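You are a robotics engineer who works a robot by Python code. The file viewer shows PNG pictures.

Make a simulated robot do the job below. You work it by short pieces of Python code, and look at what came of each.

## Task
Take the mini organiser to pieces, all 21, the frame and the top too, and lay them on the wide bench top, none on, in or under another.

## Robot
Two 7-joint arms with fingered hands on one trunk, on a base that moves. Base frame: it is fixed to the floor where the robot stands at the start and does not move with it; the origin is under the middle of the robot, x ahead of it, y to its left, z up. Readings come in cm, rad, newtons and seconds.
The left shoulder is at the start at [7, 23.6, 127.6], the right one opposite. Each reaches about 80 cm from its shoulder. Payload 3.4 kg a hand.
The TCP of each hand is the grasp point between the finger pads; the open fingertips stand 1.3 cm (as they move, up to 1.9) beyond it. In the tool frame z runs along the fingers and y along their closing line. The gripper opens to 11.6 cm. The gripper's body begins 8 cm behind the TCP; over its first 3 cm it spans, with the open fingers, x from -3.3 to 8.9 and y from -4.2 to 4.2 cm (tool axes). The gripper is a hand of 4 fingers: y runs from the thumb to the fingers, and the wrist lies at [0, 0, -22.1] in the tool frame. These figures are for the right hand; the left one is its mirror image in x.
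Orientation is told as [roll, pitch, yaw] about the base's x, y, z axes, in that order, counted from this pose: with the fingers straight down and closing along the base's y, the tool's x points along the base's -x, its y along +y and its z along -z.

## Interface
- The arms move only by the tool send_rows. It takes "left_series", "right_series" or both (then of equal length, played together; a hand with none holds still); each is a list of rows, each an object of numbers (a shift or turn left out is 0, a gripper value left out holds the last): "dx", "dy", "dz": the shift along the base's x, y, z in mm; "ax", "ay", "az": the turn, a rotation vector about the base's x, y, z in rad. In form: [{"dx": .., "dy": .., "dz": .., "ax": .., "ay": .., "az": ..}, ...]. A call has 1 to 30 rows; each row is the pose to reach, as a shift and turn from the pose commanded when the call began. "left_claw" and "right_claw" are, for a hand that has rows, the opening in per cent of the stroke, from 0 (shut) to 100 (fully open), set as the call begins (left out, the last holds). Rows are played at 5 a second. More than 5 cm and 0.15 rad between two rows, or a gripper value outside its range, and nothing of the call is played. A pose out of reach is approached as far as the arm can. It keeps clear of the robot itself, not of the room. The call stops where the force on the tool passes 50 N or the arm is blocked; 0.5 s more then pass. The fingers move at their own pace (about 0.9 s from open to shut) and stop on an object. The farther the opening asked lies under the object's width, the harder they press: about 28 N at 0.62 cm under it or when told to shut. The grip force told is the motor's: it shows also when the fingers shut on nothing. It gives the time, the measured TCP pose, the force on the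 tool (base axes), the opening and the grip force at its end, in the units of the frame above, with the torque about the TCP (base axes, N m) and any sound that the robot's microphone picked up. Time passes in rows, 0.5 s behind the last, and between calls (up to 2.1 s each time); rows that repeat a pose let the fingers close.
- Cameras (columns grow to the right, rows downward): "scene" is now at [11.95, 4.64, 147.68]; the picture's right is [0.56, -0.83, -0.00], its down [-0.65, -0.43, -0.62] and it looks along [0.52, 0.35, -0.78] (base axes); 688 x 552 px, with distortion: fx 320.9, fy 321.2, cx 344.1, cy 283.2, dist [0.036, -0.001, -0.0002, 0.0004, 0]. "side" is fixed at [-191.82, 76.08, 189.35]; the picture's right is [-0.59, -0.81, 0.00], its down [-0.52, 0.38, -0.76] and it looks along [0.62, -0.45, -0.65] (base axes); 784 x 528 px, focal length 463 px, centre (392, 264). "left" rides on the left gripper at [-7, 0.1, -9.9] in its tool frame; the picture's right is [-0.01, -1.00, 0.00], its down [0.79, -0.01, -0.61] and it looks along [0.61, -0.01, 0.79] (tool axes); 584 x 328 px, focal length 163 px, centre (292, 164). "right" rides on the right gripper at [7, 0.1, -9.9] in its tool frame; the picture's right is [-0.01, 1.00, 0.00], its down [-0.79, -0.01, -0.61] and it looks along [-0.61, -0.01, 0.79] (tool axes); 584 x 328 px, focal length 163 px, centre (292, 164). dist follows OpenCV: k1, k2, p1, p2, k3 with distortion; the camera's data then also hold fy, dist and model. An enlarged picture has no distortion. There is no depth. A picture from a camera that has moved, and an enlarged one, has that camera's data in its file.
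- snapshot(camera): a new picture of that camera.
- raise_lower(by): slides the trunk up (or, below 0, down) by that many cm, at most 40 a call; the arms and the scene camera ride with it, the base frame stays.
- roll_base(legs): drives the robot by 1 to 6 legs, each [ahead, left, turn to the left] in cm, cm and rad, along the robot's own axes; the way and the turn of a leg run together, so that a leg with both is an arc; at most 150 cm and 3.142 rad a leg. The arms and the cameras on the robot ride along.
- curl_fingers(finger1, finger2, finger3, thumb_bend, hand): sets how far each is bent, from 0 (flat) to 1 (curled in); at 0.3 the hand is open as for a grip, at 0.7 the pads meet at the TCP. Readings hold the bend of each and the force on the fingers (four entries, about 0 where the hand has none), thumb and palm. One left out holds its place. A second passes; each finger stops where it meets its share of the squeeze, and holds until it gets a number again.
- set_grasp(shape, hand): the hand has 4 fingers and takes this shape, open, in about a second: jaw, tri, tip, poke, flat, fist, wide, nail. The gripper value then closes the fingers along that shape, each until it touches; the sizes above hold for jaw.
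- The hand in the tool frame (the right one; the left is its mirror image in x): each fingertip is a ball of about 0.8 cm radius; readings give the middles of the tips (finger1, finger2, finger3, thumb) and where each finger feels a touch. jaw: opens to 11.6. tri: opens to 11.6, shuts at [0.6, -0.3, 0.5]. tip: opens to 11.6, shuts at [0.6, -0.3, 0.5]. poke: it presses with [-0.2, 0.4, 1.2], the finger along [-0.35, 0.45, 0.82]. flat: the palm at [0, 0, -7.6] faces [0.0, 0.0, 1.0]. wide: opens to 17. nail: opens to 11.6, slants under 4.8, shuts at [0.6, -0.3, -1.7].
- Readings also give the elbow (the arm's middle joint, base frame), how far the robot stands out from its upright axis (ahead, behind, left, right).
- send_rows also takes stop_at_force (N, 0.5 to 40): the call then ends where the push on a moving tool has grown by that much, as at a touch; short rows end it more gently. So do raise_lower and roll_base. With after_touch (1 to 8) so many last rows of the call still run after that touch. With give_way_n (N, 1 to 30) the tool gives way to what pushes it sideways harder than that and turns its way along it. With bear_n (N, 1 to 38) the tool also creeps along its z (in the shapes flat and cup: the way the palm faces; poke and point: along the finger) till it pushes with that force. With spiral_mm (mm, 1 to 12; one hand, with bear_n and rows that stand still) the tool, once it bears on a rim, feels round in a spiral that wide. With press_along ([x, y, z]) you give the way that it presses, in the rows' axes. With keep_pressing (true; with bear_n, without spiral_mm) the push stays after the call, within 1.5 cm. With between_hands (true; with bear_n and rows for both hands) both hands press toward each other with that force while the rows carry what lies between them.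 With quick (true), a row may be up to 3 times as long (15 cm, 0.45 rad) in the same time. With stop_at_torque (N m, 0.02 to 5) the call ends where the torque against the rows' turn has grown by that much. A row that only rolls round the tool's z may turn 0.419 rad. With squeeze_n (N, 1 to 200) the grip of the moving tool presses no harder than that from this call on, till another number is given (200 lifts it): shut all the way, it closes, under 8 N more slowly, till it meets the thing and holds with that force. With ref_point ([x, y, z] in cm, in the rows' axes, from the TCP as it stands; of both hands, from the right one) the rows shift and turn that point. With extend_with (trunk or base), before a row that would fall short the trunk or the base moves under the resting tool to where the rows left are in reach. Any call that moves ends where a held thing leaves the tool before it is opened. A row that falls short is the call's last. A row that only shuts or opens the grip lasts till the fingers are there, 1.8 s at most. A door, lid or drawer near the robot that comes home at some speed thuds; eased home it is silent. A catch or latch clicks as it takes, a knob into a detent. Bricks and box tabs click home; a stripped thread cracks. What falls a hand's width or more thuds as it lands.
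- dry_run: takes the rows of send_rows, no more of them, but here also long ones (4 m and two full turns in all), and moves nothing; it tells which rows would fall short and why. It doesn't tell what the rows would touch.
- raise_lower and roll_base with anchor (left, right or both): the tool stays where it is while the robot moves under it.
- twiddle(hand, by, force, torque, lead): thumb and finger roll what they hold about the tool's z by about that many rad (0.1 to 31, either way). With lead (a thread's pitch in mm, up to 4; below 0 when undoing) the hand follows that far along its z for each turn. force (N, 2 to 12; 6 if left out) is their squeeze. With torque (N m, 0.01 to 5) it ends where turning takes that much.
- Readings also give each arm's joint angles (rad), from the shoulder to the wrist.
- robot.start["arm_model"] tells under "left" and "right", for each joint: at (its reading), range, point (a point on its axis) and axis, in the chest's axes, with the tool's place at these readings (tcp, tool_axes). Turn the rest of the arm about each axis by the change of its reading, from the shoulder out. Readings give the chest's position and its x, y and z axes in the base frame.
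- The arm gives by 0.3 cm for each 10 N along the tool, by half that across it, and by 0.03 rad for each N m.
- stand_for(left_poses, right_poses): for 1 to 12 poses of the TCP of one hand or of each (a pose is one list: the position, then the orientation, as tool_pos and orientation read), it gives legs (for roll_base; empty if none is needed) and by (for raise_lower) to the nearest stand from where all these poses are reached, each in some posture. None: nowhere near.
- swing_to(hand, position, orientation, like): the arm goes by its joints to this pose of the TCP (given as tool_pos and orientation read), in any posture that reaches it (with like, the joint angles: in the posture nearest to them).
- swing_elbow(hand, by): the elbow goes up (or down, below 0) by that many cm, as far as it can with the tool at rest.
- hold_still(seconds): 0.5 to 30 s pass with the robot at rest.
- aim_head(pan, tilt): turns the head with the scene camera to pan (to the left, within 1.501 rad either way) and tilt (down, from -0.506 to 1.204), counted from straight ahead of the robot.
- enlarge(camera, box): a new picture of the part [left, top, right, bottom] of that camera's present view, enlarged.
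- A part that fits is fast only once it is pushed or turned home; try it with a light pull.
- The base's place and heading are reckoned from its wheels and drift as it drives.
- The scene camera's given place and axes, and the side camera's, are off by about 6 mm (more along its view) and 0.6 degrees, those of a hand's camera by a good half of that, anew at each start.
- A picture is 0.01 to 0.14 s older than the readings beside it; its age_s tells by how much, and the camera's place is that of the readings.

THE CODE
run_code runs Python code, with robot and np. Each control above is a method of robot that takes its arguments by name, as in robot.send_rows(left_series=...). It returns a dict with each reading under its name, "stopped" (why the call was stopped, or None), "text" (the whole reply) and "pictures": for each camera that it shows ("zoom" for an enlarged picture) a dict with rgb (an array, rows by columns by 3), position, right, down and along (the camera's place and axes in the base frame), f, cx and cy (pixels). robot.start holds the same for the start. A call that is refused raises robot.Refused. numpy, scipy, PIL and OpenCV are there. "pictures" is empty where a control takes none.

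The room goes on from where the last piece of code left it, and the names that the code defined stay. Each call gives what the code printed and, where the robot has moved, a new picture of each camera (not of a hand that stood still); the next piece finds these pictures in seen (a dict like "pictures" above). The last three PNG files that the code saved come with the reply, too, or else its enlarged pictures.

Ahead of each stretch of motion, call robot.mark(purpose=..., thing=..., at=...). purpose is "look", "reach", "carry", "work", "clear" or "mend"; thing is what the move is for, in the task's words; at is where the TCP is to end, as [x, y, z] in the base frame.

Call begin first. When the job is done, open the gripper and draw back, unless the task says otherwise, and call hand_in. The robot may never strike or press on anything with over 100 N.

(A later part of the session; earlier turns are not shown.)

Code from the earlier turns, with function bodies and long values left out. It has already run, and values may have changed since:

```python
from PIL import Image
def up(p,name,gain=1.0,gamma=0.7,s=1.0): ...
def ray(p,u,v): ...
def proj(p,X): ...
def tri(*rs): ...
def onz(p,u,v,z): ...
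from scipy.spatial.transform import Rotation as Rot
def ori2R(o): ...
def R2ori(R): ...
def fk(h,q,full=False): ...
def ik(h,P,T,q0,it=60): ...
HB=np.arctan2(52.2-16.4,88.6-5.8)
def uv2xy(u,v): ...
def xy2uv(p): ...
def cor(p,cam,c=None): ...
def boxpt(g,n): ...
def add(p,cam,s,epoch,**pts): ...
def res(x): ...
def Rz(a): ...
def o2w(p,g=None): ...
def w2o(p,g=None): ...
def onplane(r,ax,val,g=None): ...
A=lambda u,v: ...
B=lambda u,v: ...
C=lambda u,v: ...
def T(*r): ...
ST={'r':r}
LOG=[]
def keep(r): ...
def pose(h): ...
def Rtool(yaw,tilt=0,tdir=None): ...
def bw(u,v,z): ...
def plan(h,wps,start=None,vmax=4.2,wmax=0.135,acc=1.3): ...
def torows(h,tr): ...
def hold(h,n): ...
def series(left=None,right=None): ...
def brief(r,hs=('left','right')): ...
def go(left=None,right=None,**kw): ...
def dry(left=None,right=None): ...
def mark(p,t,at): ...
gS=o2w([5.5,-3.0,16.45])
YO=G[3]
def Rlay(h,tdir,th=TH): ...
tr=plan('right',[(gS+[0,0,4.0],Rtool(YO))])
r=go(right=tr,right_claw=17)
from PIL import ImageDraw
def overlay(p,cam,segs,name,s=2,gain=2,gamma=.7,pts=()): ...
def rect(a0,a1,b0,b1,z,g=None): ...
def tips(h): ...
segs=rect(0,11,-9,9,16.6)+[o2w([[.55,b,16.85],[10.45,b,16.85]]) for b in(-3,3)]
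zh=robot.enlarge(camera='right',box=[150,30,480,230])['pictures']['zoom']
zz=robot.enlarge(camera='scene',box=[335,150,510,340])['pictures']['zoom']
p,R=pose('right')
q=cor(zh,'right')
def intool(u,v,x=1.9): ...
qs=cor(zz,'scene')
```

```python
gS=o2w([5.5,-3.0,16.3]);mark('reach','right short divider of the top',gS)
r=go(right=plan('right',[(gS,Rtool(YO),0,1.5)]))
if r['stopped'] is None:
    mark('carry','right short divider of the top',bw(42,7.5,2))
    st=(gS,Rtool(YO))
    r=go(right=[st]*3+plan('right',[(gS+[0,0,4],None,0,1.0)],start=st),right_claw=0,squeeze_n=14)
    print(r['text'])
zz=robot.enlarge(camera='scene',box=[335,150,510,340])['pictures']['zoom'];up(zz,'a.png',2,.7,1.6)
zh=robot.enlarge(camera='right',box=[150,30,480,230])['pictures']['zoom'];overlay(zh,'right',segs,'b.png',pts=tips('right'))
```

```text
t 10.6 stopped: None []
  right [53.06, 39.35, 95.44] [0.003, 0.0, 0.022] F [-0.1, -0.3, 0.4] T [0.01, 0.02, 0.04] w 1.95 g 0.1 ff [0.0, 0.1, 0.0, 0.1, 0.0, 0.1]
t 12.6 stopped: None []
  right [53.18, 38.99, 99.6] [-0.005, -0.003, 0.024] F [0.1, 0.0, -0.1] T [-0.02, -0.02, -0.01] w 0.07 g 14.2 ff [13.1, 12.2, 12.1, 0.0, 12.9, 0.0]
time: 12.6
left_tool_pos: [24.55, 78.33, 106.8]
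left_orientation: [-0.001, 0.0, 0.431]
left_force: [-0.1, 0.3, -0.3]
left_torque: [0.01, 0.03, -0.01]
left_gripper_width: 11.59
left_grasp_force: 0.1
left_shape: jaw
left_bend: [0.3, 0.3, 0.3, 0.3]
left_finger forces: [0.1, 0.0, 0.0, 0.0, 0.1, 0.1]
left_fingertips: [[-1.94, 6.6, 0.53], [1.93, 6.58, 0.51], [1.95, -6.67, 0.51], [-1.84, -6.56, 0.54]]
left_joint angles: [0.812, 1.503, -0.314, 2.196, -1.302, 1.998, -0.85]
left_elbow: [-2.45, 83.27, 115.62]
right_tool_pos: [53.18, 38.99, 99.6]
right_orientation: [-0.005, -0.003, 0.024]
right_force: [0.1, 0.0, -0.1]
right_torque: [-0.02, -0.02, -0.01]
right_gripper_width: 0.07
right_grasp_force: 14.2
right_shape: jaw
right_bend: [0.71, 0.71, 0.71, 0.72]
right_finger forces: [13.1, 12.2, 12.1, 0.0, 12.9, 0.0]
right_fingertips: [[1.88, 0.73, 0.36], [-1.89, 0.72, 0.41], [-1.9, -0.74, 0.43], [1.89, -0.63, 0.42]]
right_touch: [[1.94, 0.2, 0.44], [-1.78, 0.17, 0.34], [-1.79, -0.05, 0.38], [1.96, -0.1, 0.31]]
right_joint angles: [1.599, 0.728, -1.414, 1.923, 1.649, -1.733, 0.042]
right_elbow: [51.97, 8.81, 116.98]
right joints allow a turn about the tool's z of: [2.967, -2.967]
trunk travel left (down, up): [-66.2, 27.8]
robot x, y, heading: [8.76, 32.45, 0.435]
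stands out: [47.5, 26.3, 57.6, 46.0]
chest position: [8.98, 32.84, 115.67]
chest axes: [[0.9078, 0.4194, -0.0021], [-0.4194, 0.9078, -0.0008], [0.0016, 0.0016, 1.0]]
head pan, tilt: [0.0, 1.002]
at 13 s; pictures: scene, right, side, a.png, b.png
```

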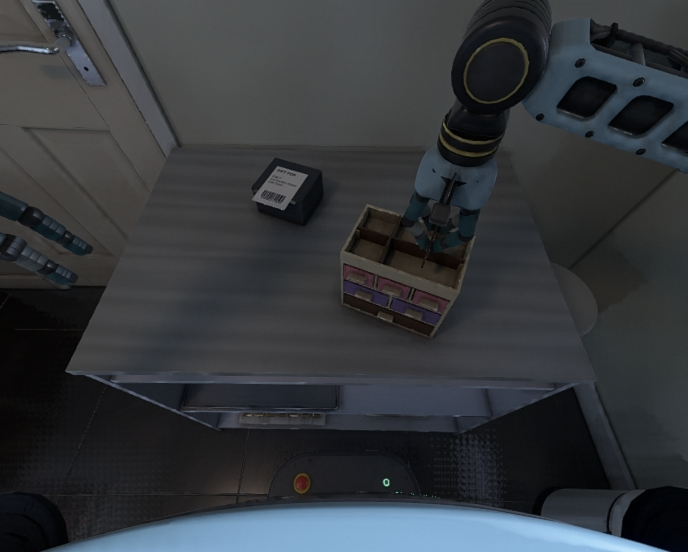

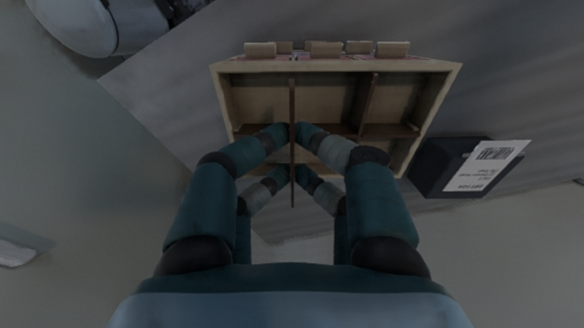

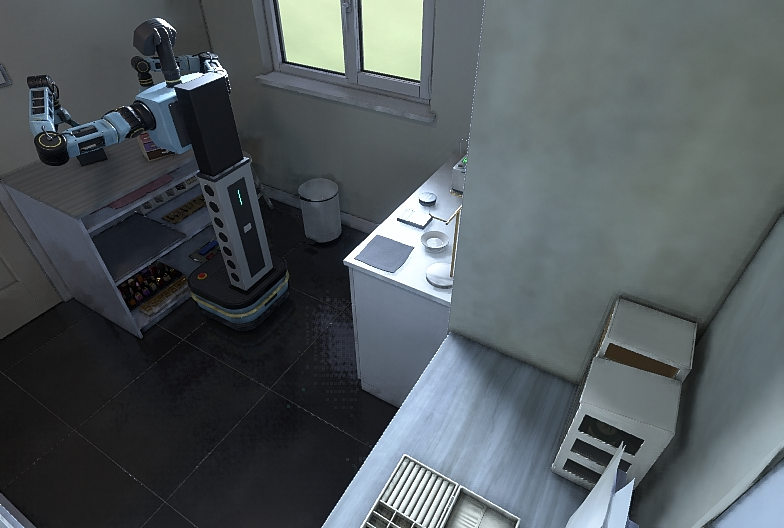

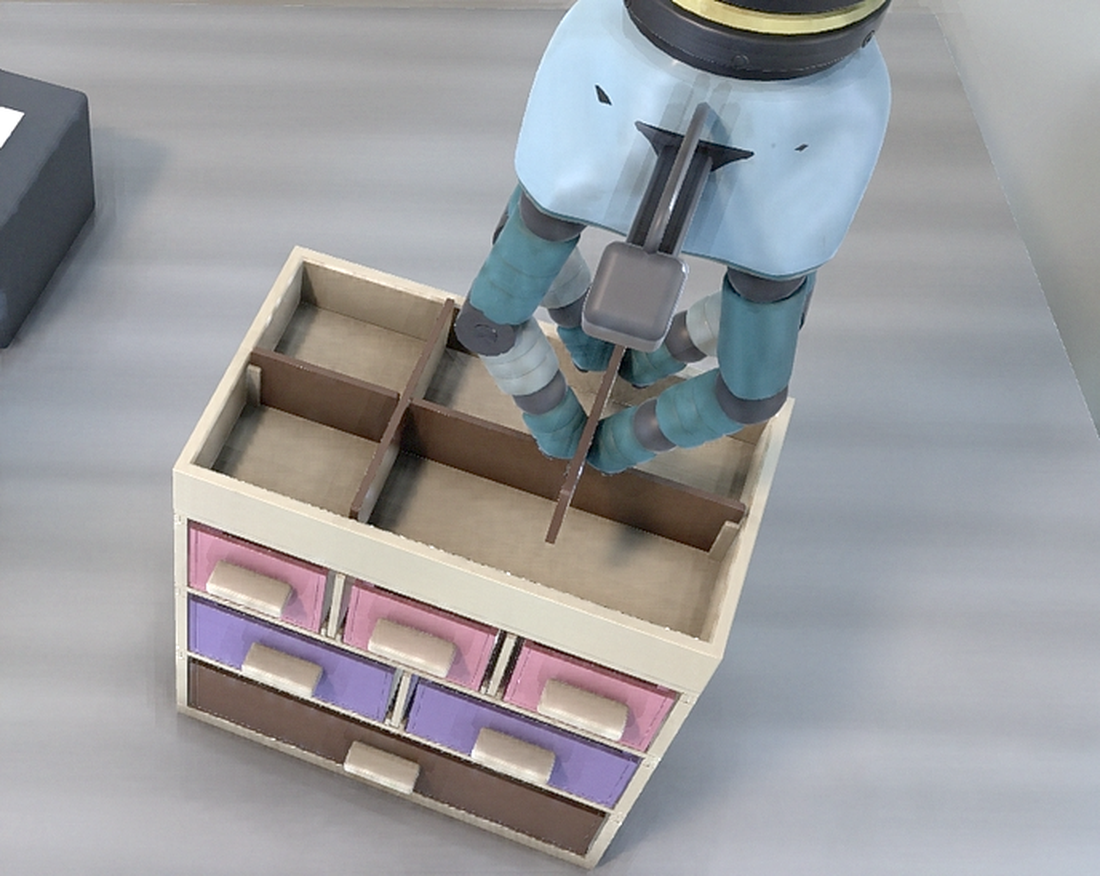

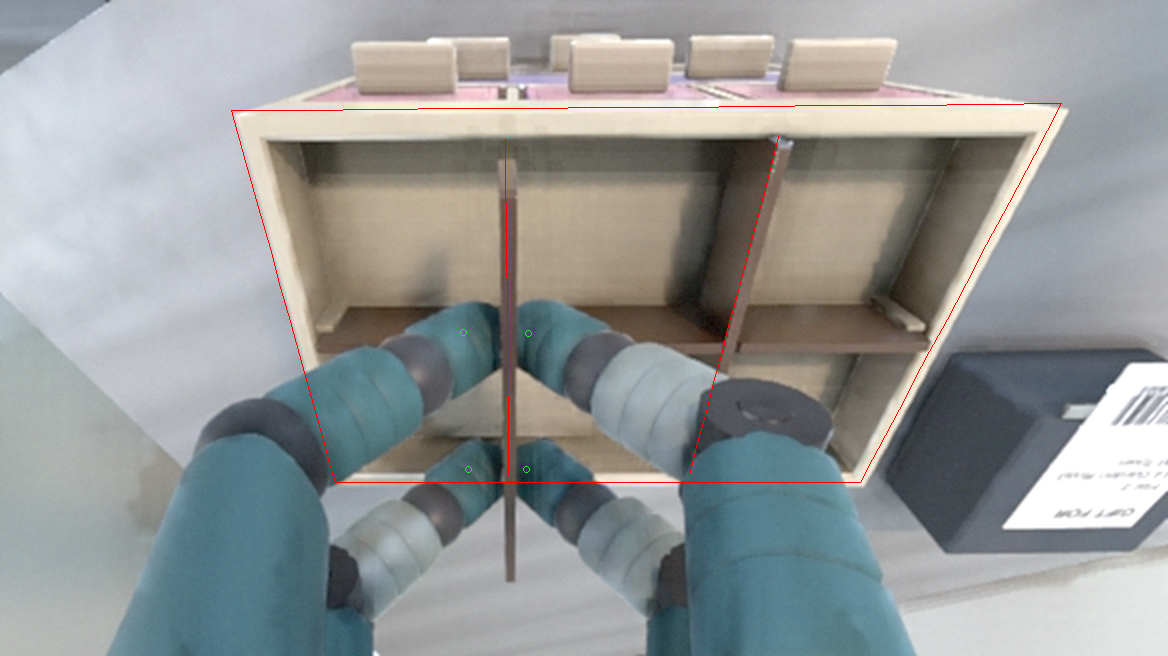

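```python
CMD={h:pose(h) for h in('left','right')}
CMD['right']=(0.5*(pose('right')[0]+gS+[0,0,4])+[0.02,-0.0,0.03],Rot.from_matrix([pose('right')[1],Rtool(YO)]).mean().as_matrix())
meas=lambda h:(np.array(ST['r'][h+'_tool_pos'],float),ori2R(ST['r'][h+'_orientation']))
def pose(h): return CMD[h]
def tips(h): p,R=meas(h);return p+np.array(ST['r'][h+'_fingertips'])@R.T
def go(left=None,right=None,**kw):
    r=keep(robot.send_rows(**series(left,right),**kw));LOG.append(r['text'])
    for h,t in(('left',left),('right',right)):
        if not t: continue
        pm,Rm=meas(h);p,R=t[-1]
        if r['stopped'] is not None or np.linalg.norm(pm-p)>1.0: CMD[h]=(pm,Rm);print('  (reset',h,'off by',np.round(pm-p,2),')')
        elif np.linalg.norm(r[h+'_force'])<2.5: CMD[h]=(p+.3*(pm-p),Rot.from_matrix([R,Rm]).mean([.7,.3]).as_matrix())
        else: CMD[h]=(p,R)
    brief(r,[h for h,t in(('left',left),('right',right)) if t]);return r
TH=0.66
def Rlay(h,tdir,th=TH): return Rtool(tdir+(np.pi/2 if h=='left' else -np.pi/2),th,tdir)
pl=bw(43.3,7.2,3.0);Rl=Rlay('right',HB)
p0=pose('right')[0]
trR=plan('right',[(bw(33,13,20),Rtool(HB-1.05,.3,HB),10),(pl+[0,0,4],Rl,4),(pl,Rl,0,1.5)])
gL=o2w([5.5,3.0,16.3])
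trL=hold('left',3)+plan('left',[(gL+[-3,7,7],Rtool(YO+.05),6),(gL+[0,0,3.5],Rtool(YO),0,2.5)])
dry(trL,trR)
mark('carry','right short divider of the top',bw(43.3,7.2,1.7))
r=go(trL,trR,left_claw=17)
if r['stopped'] is None:
    r=go(right=plan('right',[(bw(43.3,7.2,1.0),Rl,0,.3)]),stop_at_force=2.5);print(r['text'][:400])
zz=robot.enlarge(camera='right',box=[150,30,480,230])['pictures']['zoom'];up(zz,'a.png',2,.7,2)
zh=robot.enlarge(camera='left',box=[120,30,450,230])['pictures']['zoom'];overlay(zh,'left',segs,'b.png',pts=tips('left'))
```

```text
rows 18 16 every row is in reach
left fingertips at the last pose, as now bent (base frame): [[54.7, 51.8, 98.5], [50.9, 51.7, 98.5], [51.2, 38.5, 98.5], [55.0, 38.6, 98.5]]
right fingertips at the last pose, as now bent (base frame): [[89.2, 31.6, 82.2], [90.7, 28.2, 82.2], [89.7, 27.7, 81.3], [88.2, 31.2, 81.4]]
t 17.6 stopped: None []
  left [52.99, 45.01, 98.98] [-0.001, 0.001, 0.022] F [-0.4, -0.4, -0.5] T [-0.03, -0.01, 0.01] w 1.99 g 0.0 ff [0.1, 0.0, 0.0, 0.0, 0.0, 0.0]
  right [89.21, 29.59, 82.1] [0.658, -0.003, -1.161] F [-0.5, -0.4, 0.3] T [-0.01, -0.01, -0.02] w 0.1 g 14.0 ff [13.2, 11.7, 11.5, 0.1, 13.3, 0.0]
  (reset right off by [0.15 0.01 0.34] )
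t 19.6 stopped: stopped in row 7 (right hand): the force on the tool changed by as much as was asked; the commanded pose now lies on the row's line, as far along as the tool got []
  right [89.24, 29.6, 80.52] [0.658, -0.003, -1.161] F [0.0, -0.4, 1.6] T [0.0, 0.0, -0.01] w 0.11 g 13.5 ff [13.4, 12.6, 11.8, 0.0, 13.2, 0.0]
time: 19.6
left_tool_pos: [53.01, 45.0, 99.01]
left_orientation: [-0.001, 0.001, 0.022]
left_force: [0.1, -1.0, -0.1]
left_torque: [-0.01, -0.01, -0.02]
left_gripper_width: 1.99
left_grasp_force: 0.0
left_shape: jaw
left_bend: [0.63, 0.63, 0.63, 0.63]
left_finger forces: [0.0, 0.0, 0.1, 0.0, 0.0, 0.0]
left_fingertips: [[-1.95, 1.86, 0.46], [1.87, 1.81, 0.42], [1.86, -1.78, 0.36], [-1.89, -1.79, 0.
at 20 s; pictures: scene, right, left, side, a.png, b.png
```

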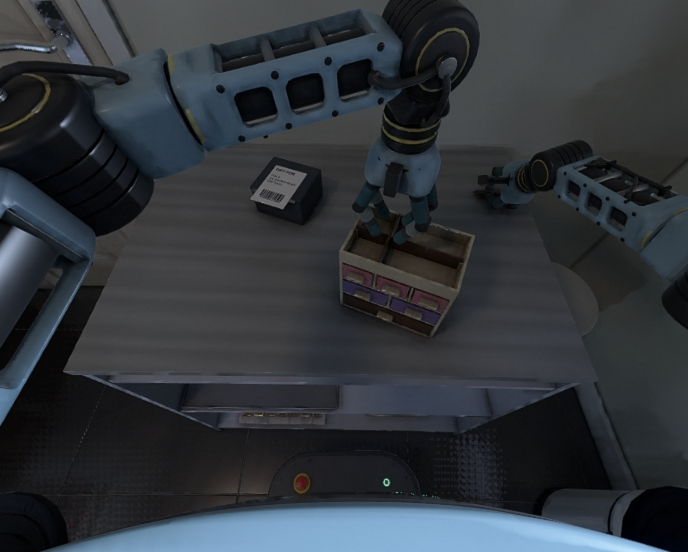

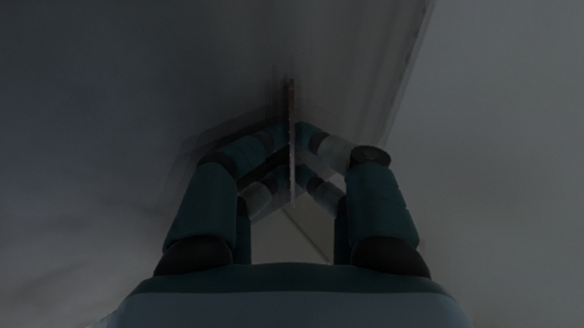

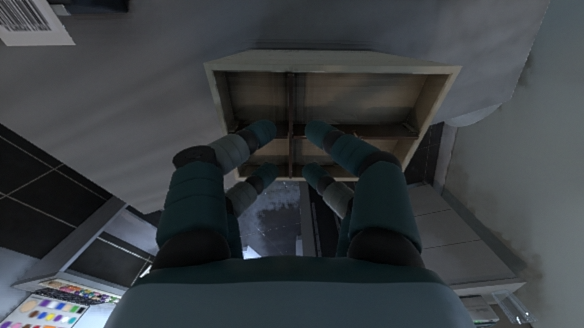

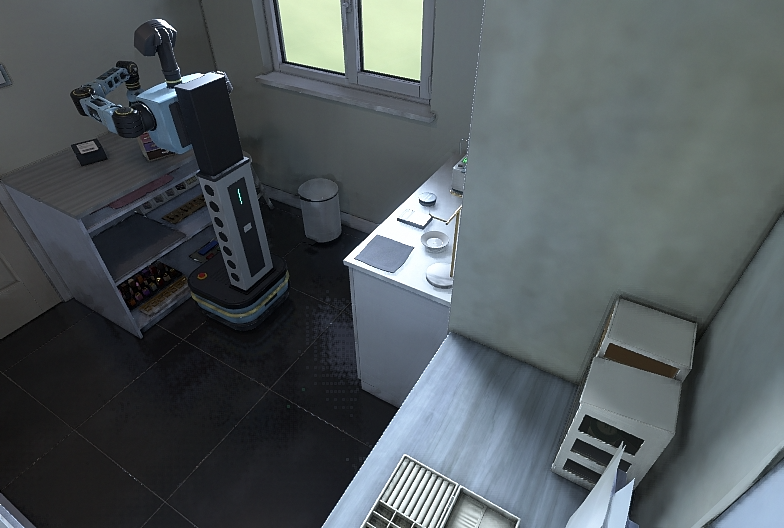

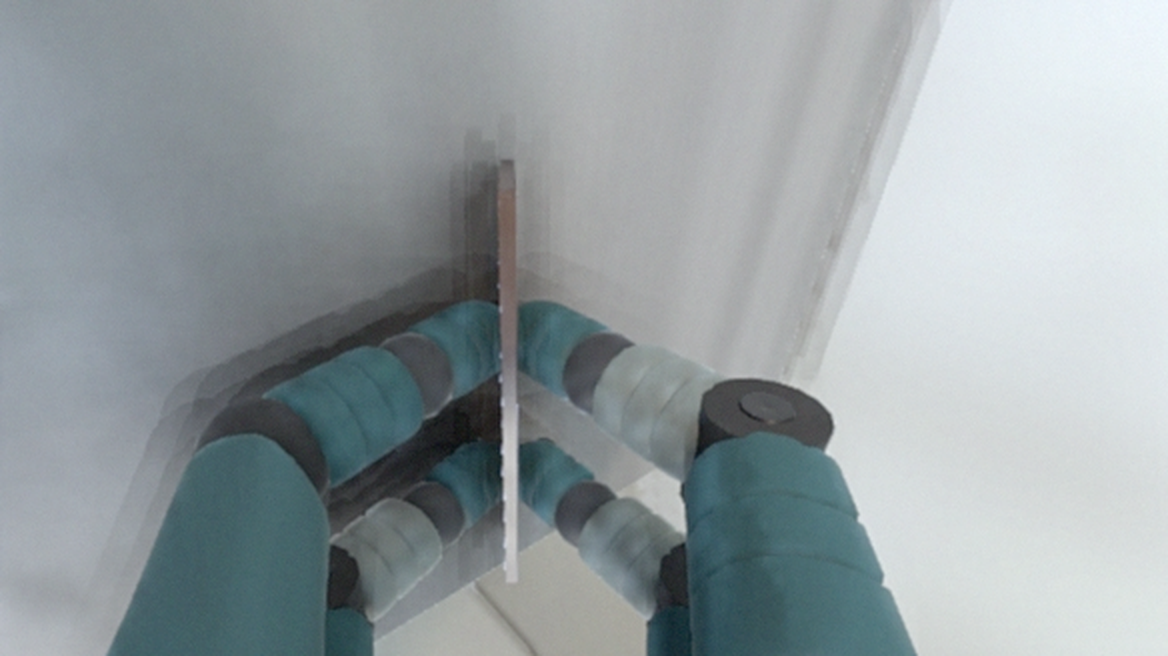

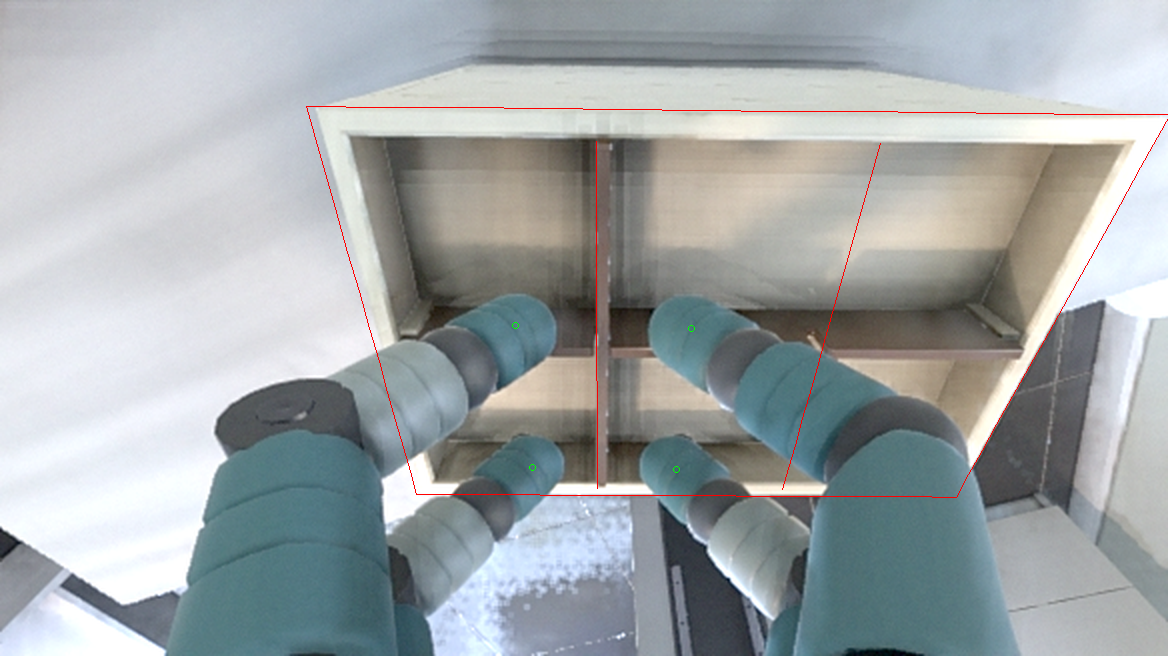

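```python
ZB=79.0
def dirv(a): return np.array([np.cos(a),np.sin(a),0])
def unlay(h,tdir,rise=0.45,start=None):
    p,R=start or pose(h);d=dirv(tdir)
    return [(p+[0,0,rise*.8],R),(p+[0,0,rise]-d*.3,R)]+plan(h,[(p+[0,0,rise+.15]-d*3.6,None,1.0,1.1),(p+[0,0,6]-d*5,None,0,3)],start=(p+[0,0,rise]-d*.3,R))
gL=o2w([5.5,2.93,16.25])
trR=unlay('right',HB)
mark('clear','right short divider of the top',trR[-1][0])
r=go(plan('left',[(gL,Rtool(YO),0,1.2)]),trR,right_claw=9)
zz=robot.enlarge(camera='scene',box=[440,140,560,240])['pictures']['zoom'];up(zz,'a.png',2.2,.7,1.4)
```

```text
t 22.0 stopped: None []
  left [52.97, 44.83, 95.55] [-0.001, 0.001, 0.022] F [0.4, 0.8, 0.2] T [-0.05, 0.02, 0.01] w 1.99 g 0.1 ff [0.0, 0.0, 0.1, 0.0, 0.0, 0.0]
  right [84.49, 27.57, 86.65] [0.658, 0.004, -1.165] F [0.4, 1.0, -0.4] T [-0.03, 0.03, -0.01] w 1.25 g 0.0 ff [0.0, 0.1, 0.1, 0.1, 0.0, 0.1]
at 22 s; pictures: scene, right, left, side, a.png
```

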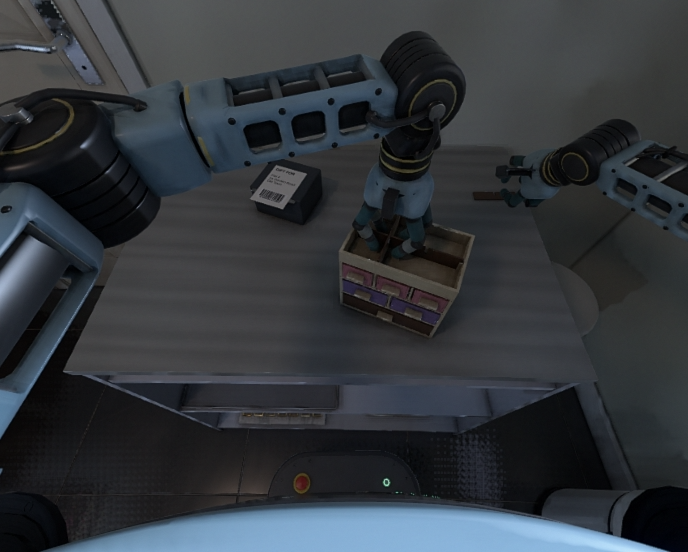

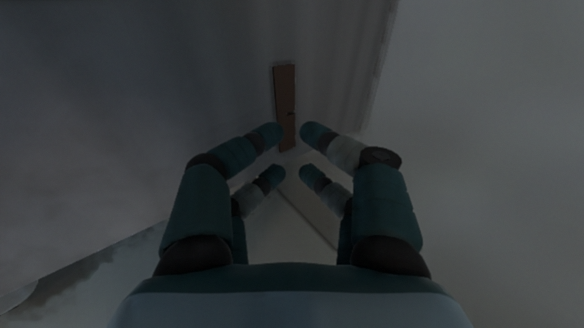

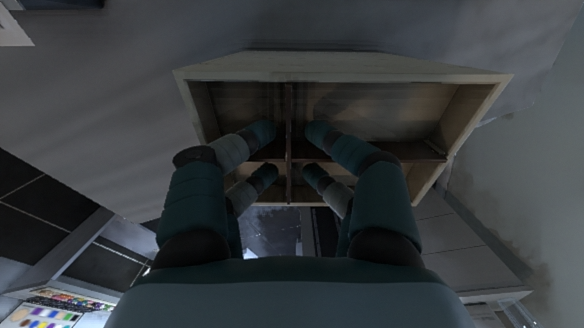

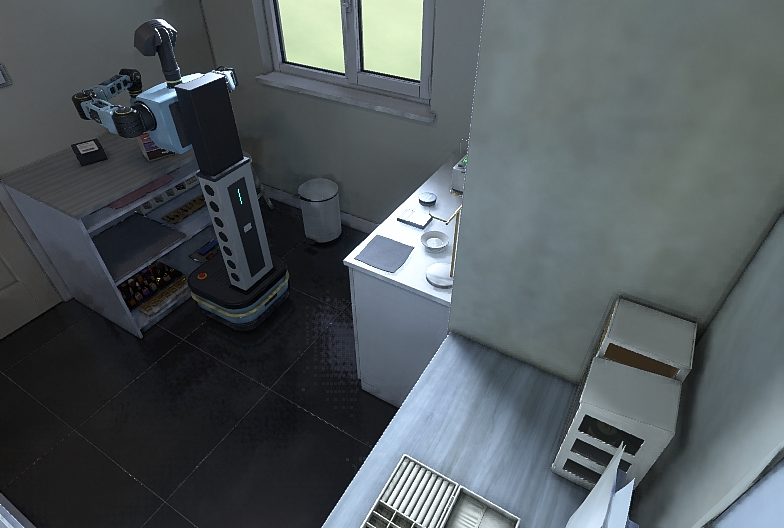

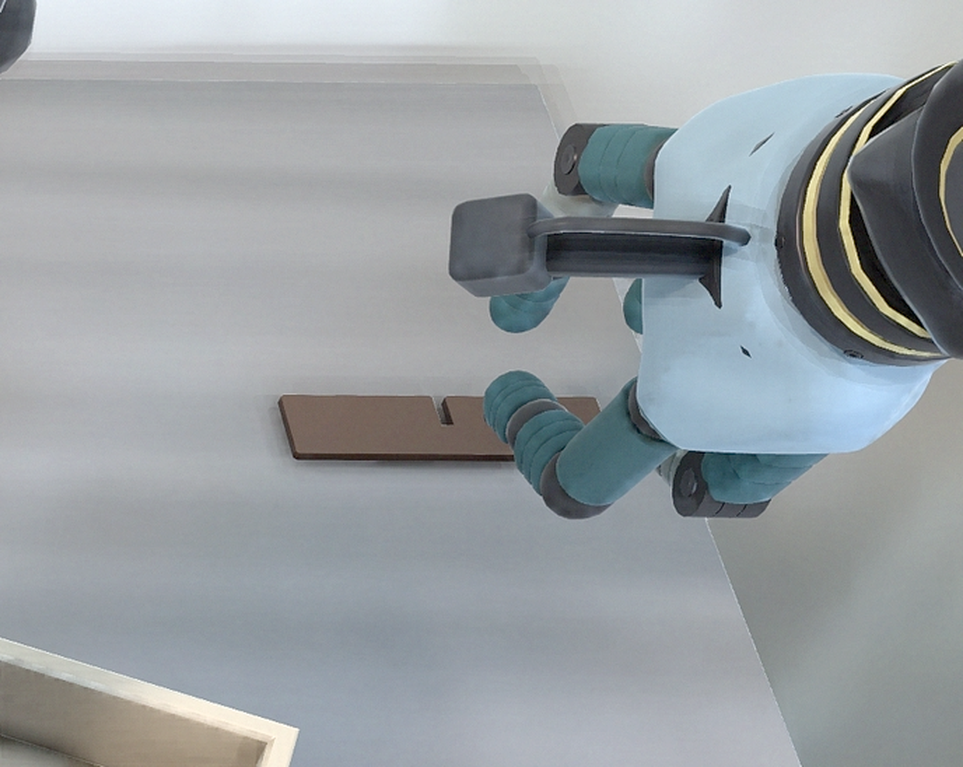

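```python
def closing(h,n=3,shift=(0,0,0)):
    p,R=pose(h);st=(p+np.array(shift),R);return [st]*n,st
c,st=closing('left',3,(0,.2,-.05))
pl=bw(43.3,77,1.95);Rl=Rlay('left',HB)
trL=c+plan('left',[(st[0]+[0,0,4.6],None,1.2,1.2),(bw(30,68,19),Rtool(HB+1.0,.3,HB),10),(pl+[0,0,4],Rl,4),(pl,Rl,0,1.3)],start=st)
gR=o2w([5.55,0,16.25]);RR=Rtool(YO-np.pi/2)
trR=hold('right',9)+plan('right',[(bw(32,10,21),Rtool(YO-1.35,.25,HB),8),(gR+[0,0,6],RR,4),(gR+[0,0,3.3],RR,0,2)])
dry(trL,trR)
mark('carry','left short divider of the top',pl)
r=go(trL,trR,left_claw=0,right_claw=17,squeeze_n=14)
segs=rect(0,11,-9,9,16.6)+[o2w([[5.5,-8.5,16.8],[5.5,8.5,16.8]])]
zz=robot.enlarge(camera='left',box=[120,30,450,230])['pictures']['zoom'];up(zz,'a.png',2,.7,1.5)
zh=robot.enlarge(camera='right',box=[130,0,460,230])['pictures']['zoom'];overlay(zh,'right',segs,'b.png',pts=tips('right'))
```

```text
rows 27 23 every row is in reach
left fingertips at the last pose, as now bent (base frame): [[59.5, 94.9, 79.5], [61.0, 91.5, 79.5], [63.6, 92.6, 81.7], [62.2, 96.1, 81.6]]
right fingertips at the last pose, as now bent (base frame): [[54.4, 44.2, 98.3], [54.4, 40.4, 98.3], [51.8, 40.3, 98.3], [51.8, 44.1, 98.3]]
t 28.9 stopped: None []
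  left [61.48, 93.89, 80.81] [-0.659, -0.001, 1.977] F [0.6, 0.0, 0.4] T [-0.01, 0.03, 0.01] w 0.0 g 13.9 ff [13.1, 12.8, 12.8, 0.1, 13.2, 0.1]
  right [53.23, 42.21, 98.58] [0.006, 0.0, -1.552] F [-0.6, 0.6, 0.3] T [-0.01, 0.02, -0.02] w 2.23 g 0.1 ff [0.1, 0.0, 0.0, 0.0, 0.0, 0.0]
at 29 s; pictures: scene, right, left, side, a.png, b.png
```

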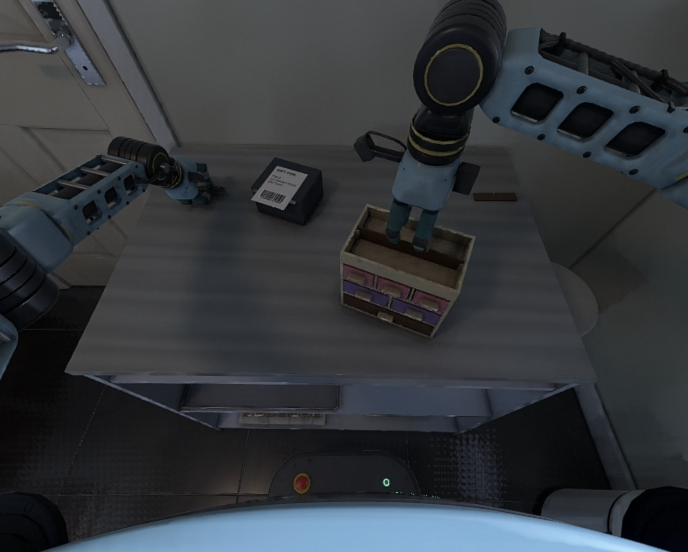

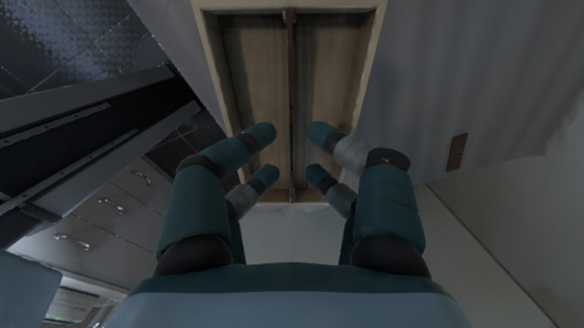

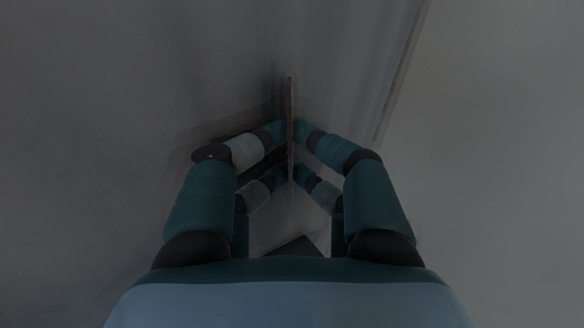

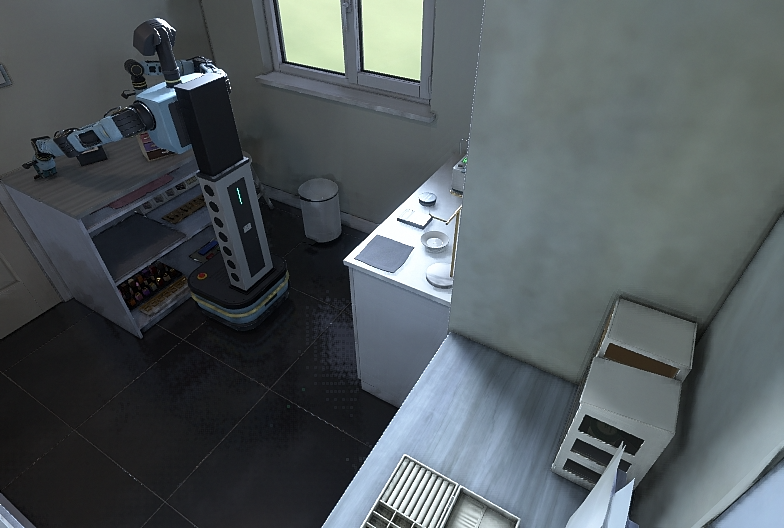

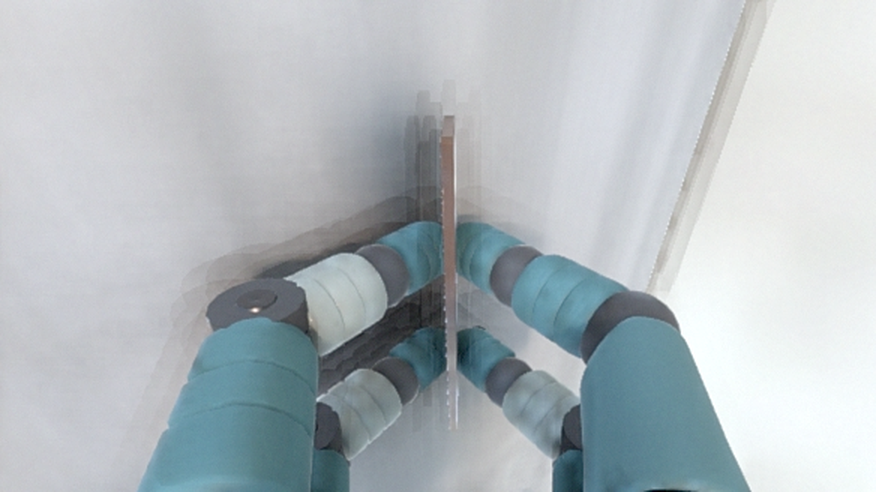

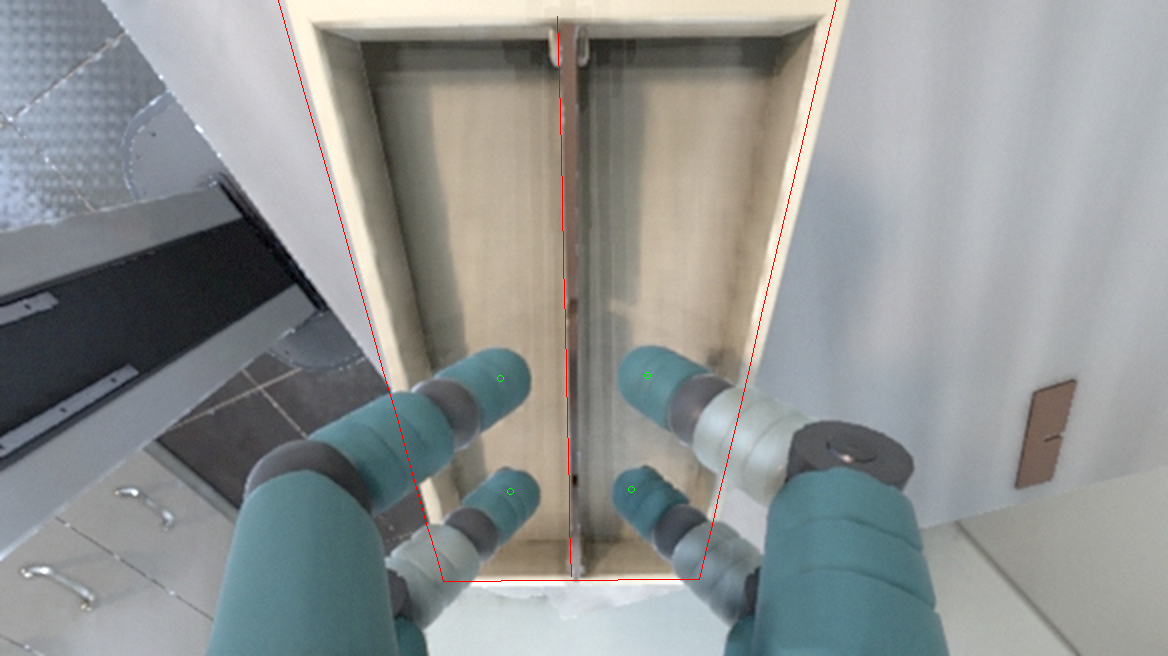

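```python
trL=unlay('left',HB,0.25)
gR=o2w([5.62,0,16.2])
mark('clear','left short divider of the top',trL[-1][0])
r=go(trL,plan('right',[(gR,RR,0,1.2)]),left_claw=9)
zz=robot.enlarge(camera='scene',box=[130,140,330,260])['pictures']['zoom'];up(zz,'a.png',2.2,.7,1.4)
zh=robot.enlarge(camera='right',box=[130,0,460,230])['pictures']['zoom'];overlay(zh,'right',segs,'b.png',1.5,pts=tips('right'))
```

```text
t 31.2 stopped: None []
  left [56.66, 91.63, 87.01] [-0.659, -0.001, 1.978] F [-0.7, 0.1, 0.0] T [0.01, 0.04, -0.01] w 1.14 g 0.0 ff [0.0, 0.0, 0.0, 0.0, 0.0, 0.0]
  right [53.15, 42.3, 95.4] [0.005, 0.0, -1.552] F [-0.2, 0.7, 0.9] T [0.05, -0.01, -0.05] w 2.23 g 0.0 ff [0.1, 0.0, 0.0, 0.1, 0.0, 0.0]
at 31 s; pictures: scene, right, left, side, a.png, b.png
```

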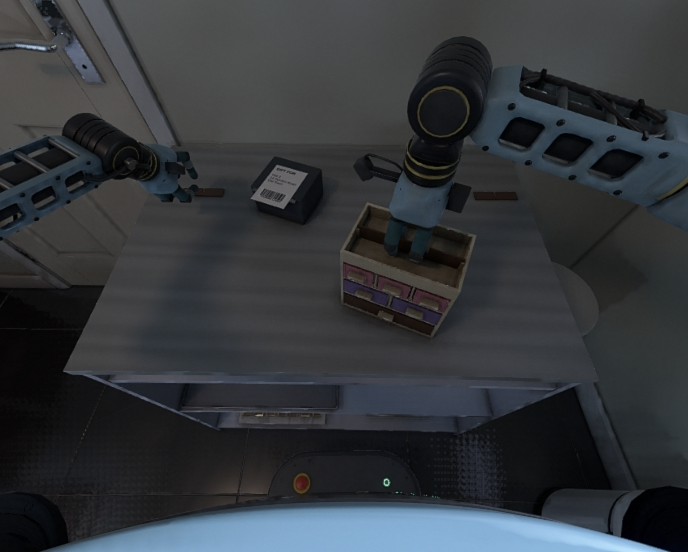

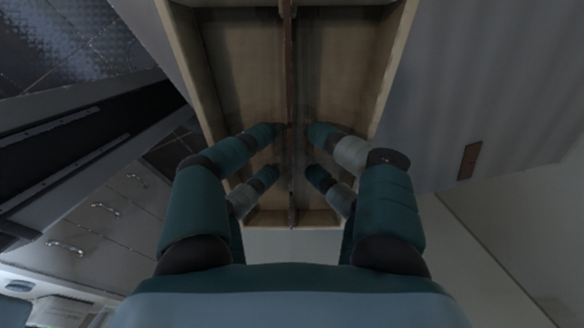

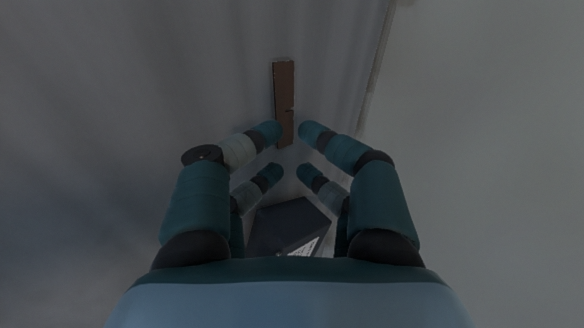

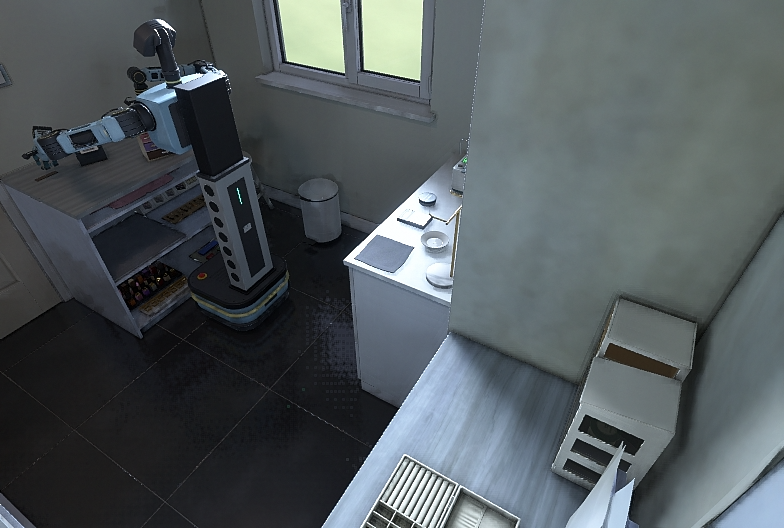

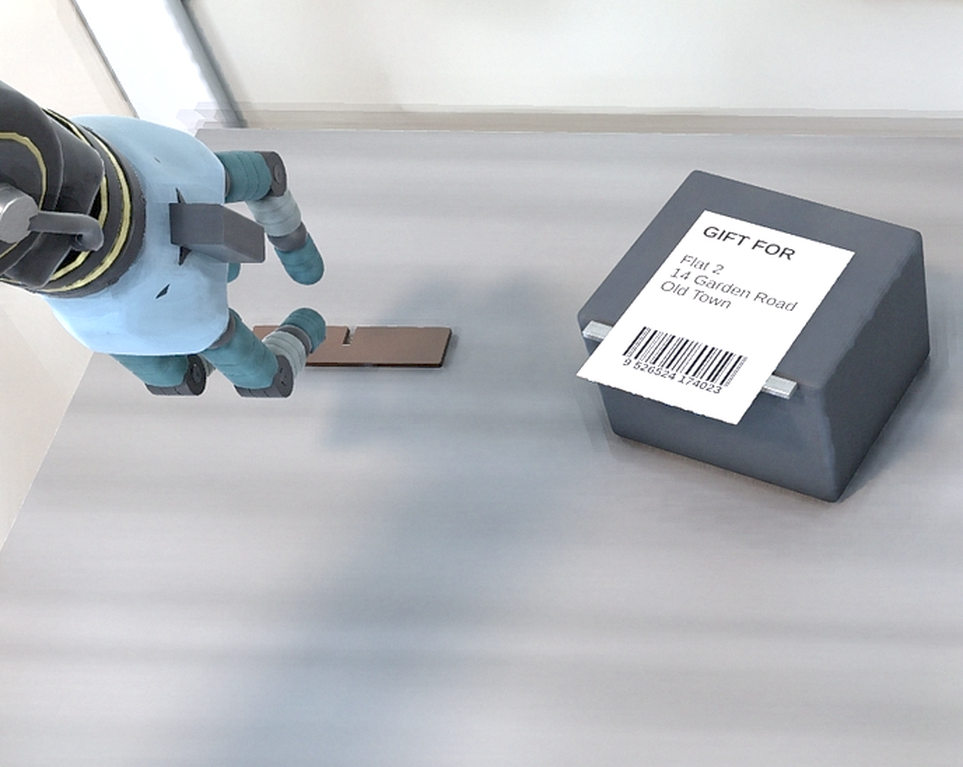

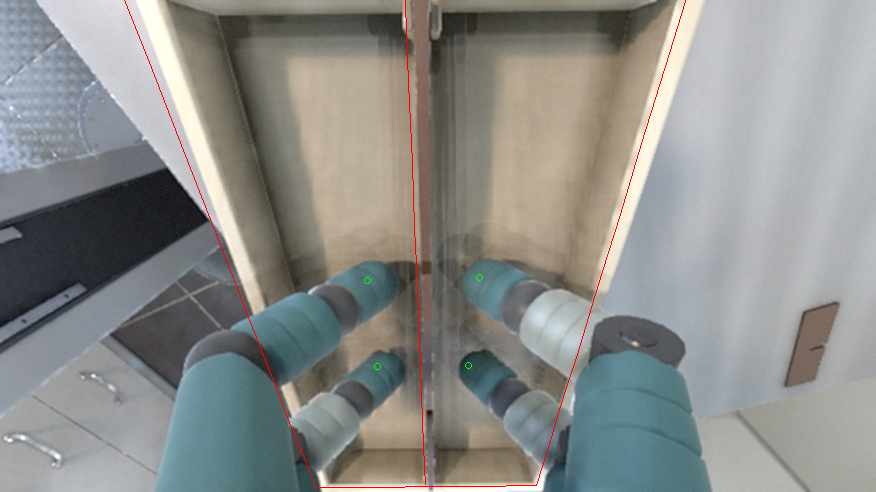

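```python
c,st=closing('right',3)
pl=bw(43.3,24,1.9)
mark('carry','long divider of the top',pl)
r=go(right=c+plan('right',[(st[0]+[0,0,4.2],None,0,1.0)],start=st),right_claw=0,squeeze_n=14)
zz=robot.enlarge(camera='scene',box=[330,170,500,340])['pictures']['zoom'];overlay(zz,'scene',segs,'a.png',1.5)
```

```text
t 34.2 stopped: None []
  right [53.03, 42.33, 99.44] [0.006, 0.0, -1.552] F [0.1, 0.4, 0.7] T [0.01, 0.02, 0.01] w 0.23 g 13.8 ff [12.1, 12.2, 12.4, 0.1, 12.0, 0.0]
at 34 s; pictures: scene, right, side, a.png
```

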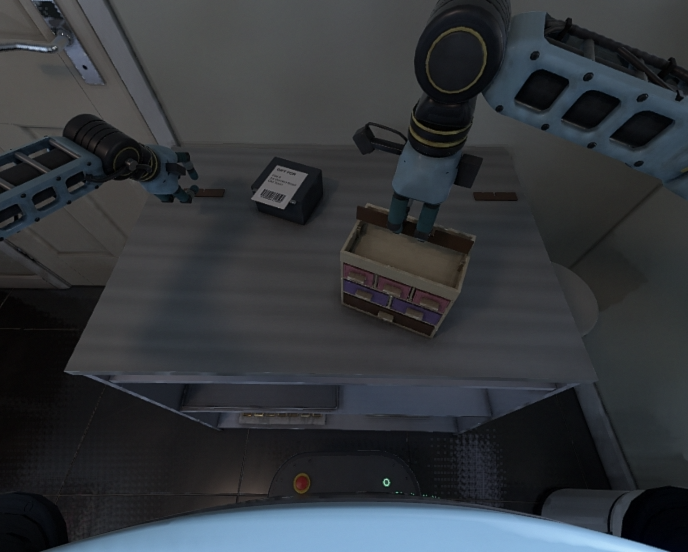

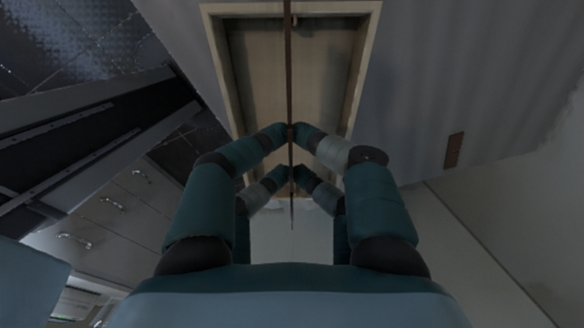

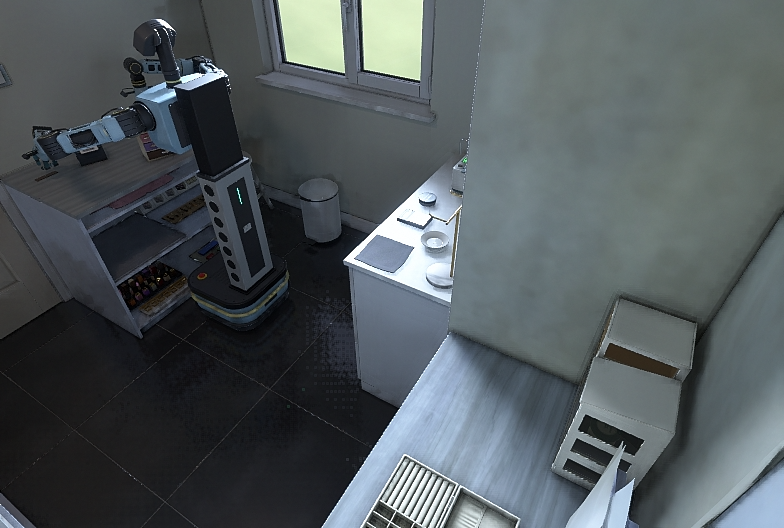

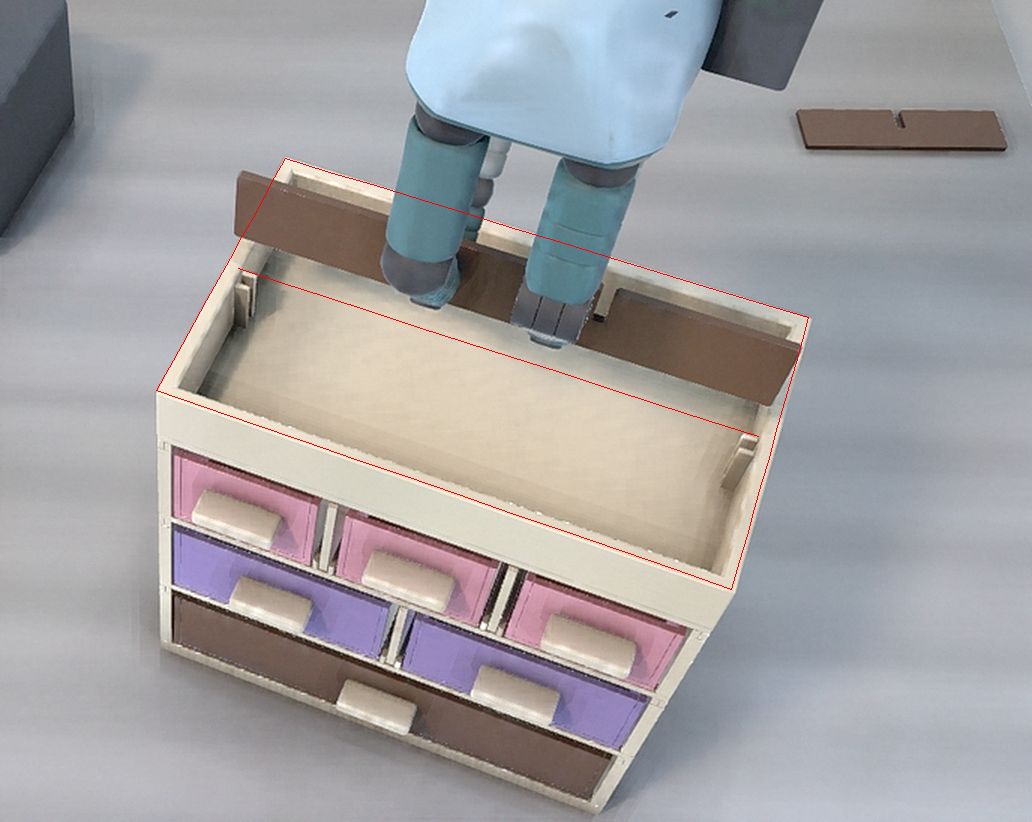

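```python
zp=robot.enlarge(camera='scene',box=[130,140,330,260])['pictures']['zoom'];q=cor(zp,'scene')
print('printer',[xy2uv(onz(q,u/1.4,v/1.4,79)) for u,v in[(613,433),(836,502),(929,372)]], 'plate',[xy2uv(onz(q,u/1.4,v/1.4,79.3)) for u,v in[(451,327),(443,363)]])
q=cor(zz,'scene');print('S1',[xy2uv(onz(q,u/1.5,v/1.5,79.3)) for u,v in[(797,111),(996,112),(806,148),(1006,149)]])
pl=bw(43.3,24.5,1.9);Rl=Rlay('right',HB+.05)
trR=plan('right',[(bw(35,25,21.5),Rtool(HB-1.6,.2,HB),7),(pl+[0,0,5],Rl,4),(pl,Rl,0,1.3)])
gT=o2w([5.5,0,15.75]);RL=Rtool(YO+np.pi/2)
trL=hold('left',6)+plan('left',[(bw(30,70,23),Rtool(HB+1.45,.25,HB),9),(gT+[0,0,7],RL,4),(gT+[0,0,4],RL,0,2)])
dry(trL,trR)
mark('reach','top',gT)
r=keep(robot.set_grasp(shape='wide',hand='left'));print(r['left_fingertips'],r['left_gripper_width'],r['left_force'])
mark('carry','long divider of the top',pl)
r=go(trL,trR,left_claw=82);print(r['left_fingertips'])
segs=rect(0,11,-9,9,16.6)
zh=robot.enlarge(camera='left',box=[110,0,480,230])['pictures']['zoom'];overlay(zh,'left',segs,'b.png',pts=tips('left'))
```

```text
printer [array([38.1 , 63.74]), array([33.9 , 52.57]), array([42.59, 48.7 ])] plate [array([44.98, 73.03]), array([42.4 , 72.87])]
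S1 [array([44.77, 12.26]), array([44.91,  2.25]), array([42.15, 12.31]), array([42.28,  2.43])]
rows 23 15 every row is in reach
left fingertips at the last pose, as now bent (base frame): [[51.7, 44.1, 98.5], [51.8, 40.3, 98.5], [54.4, 40.3, 98.5], [54.3, 44.1, 98.5]]
right fingertips at the last pose, as now bent (base frame): [[82.0, 47.5, 81.0], [83.7, 44.1, 81.0], [82.7, 43.6, 80.2], [81.1, 47.0, 80.2]]
[[-1.9, 9.27, -1.16], [1.89, 9.11, -1.1], [1.85, -9.14, -1.11], [-1.89, -9.2, -1.16]] 16.58 [0.4, 0.4, -0.1]
t 41.0 stopped: None []
  left [53.15, 42.2, 99.04] [-0.002, 0.001, 1.59] F [-0.4, 0.0, -0.3] T [-0.03, 0.02, -0.01] w 13.9 g 0.0 ff [0.0, 0.1, 0.0, 0.1, 0.1, 0.0]
  right [82.29, 45.4, 81.03] [0.659, 0.007, -1.118] F [-0.2, 0.4, 0.7] T [0.01, -0.02, 0.01] w 0.23 g 14.2 ff [11.9, 12.0, 12.1, 0.0, 12.0, 0.1]
[[-1.88, 7.82, -0.28], [1.92, 7.85, -0.37], [1.85, -7.69, -0.26], [-1.85, -7.77, -0.17]]
at 41 s; pictures: scene, right, left, side, b.png
```

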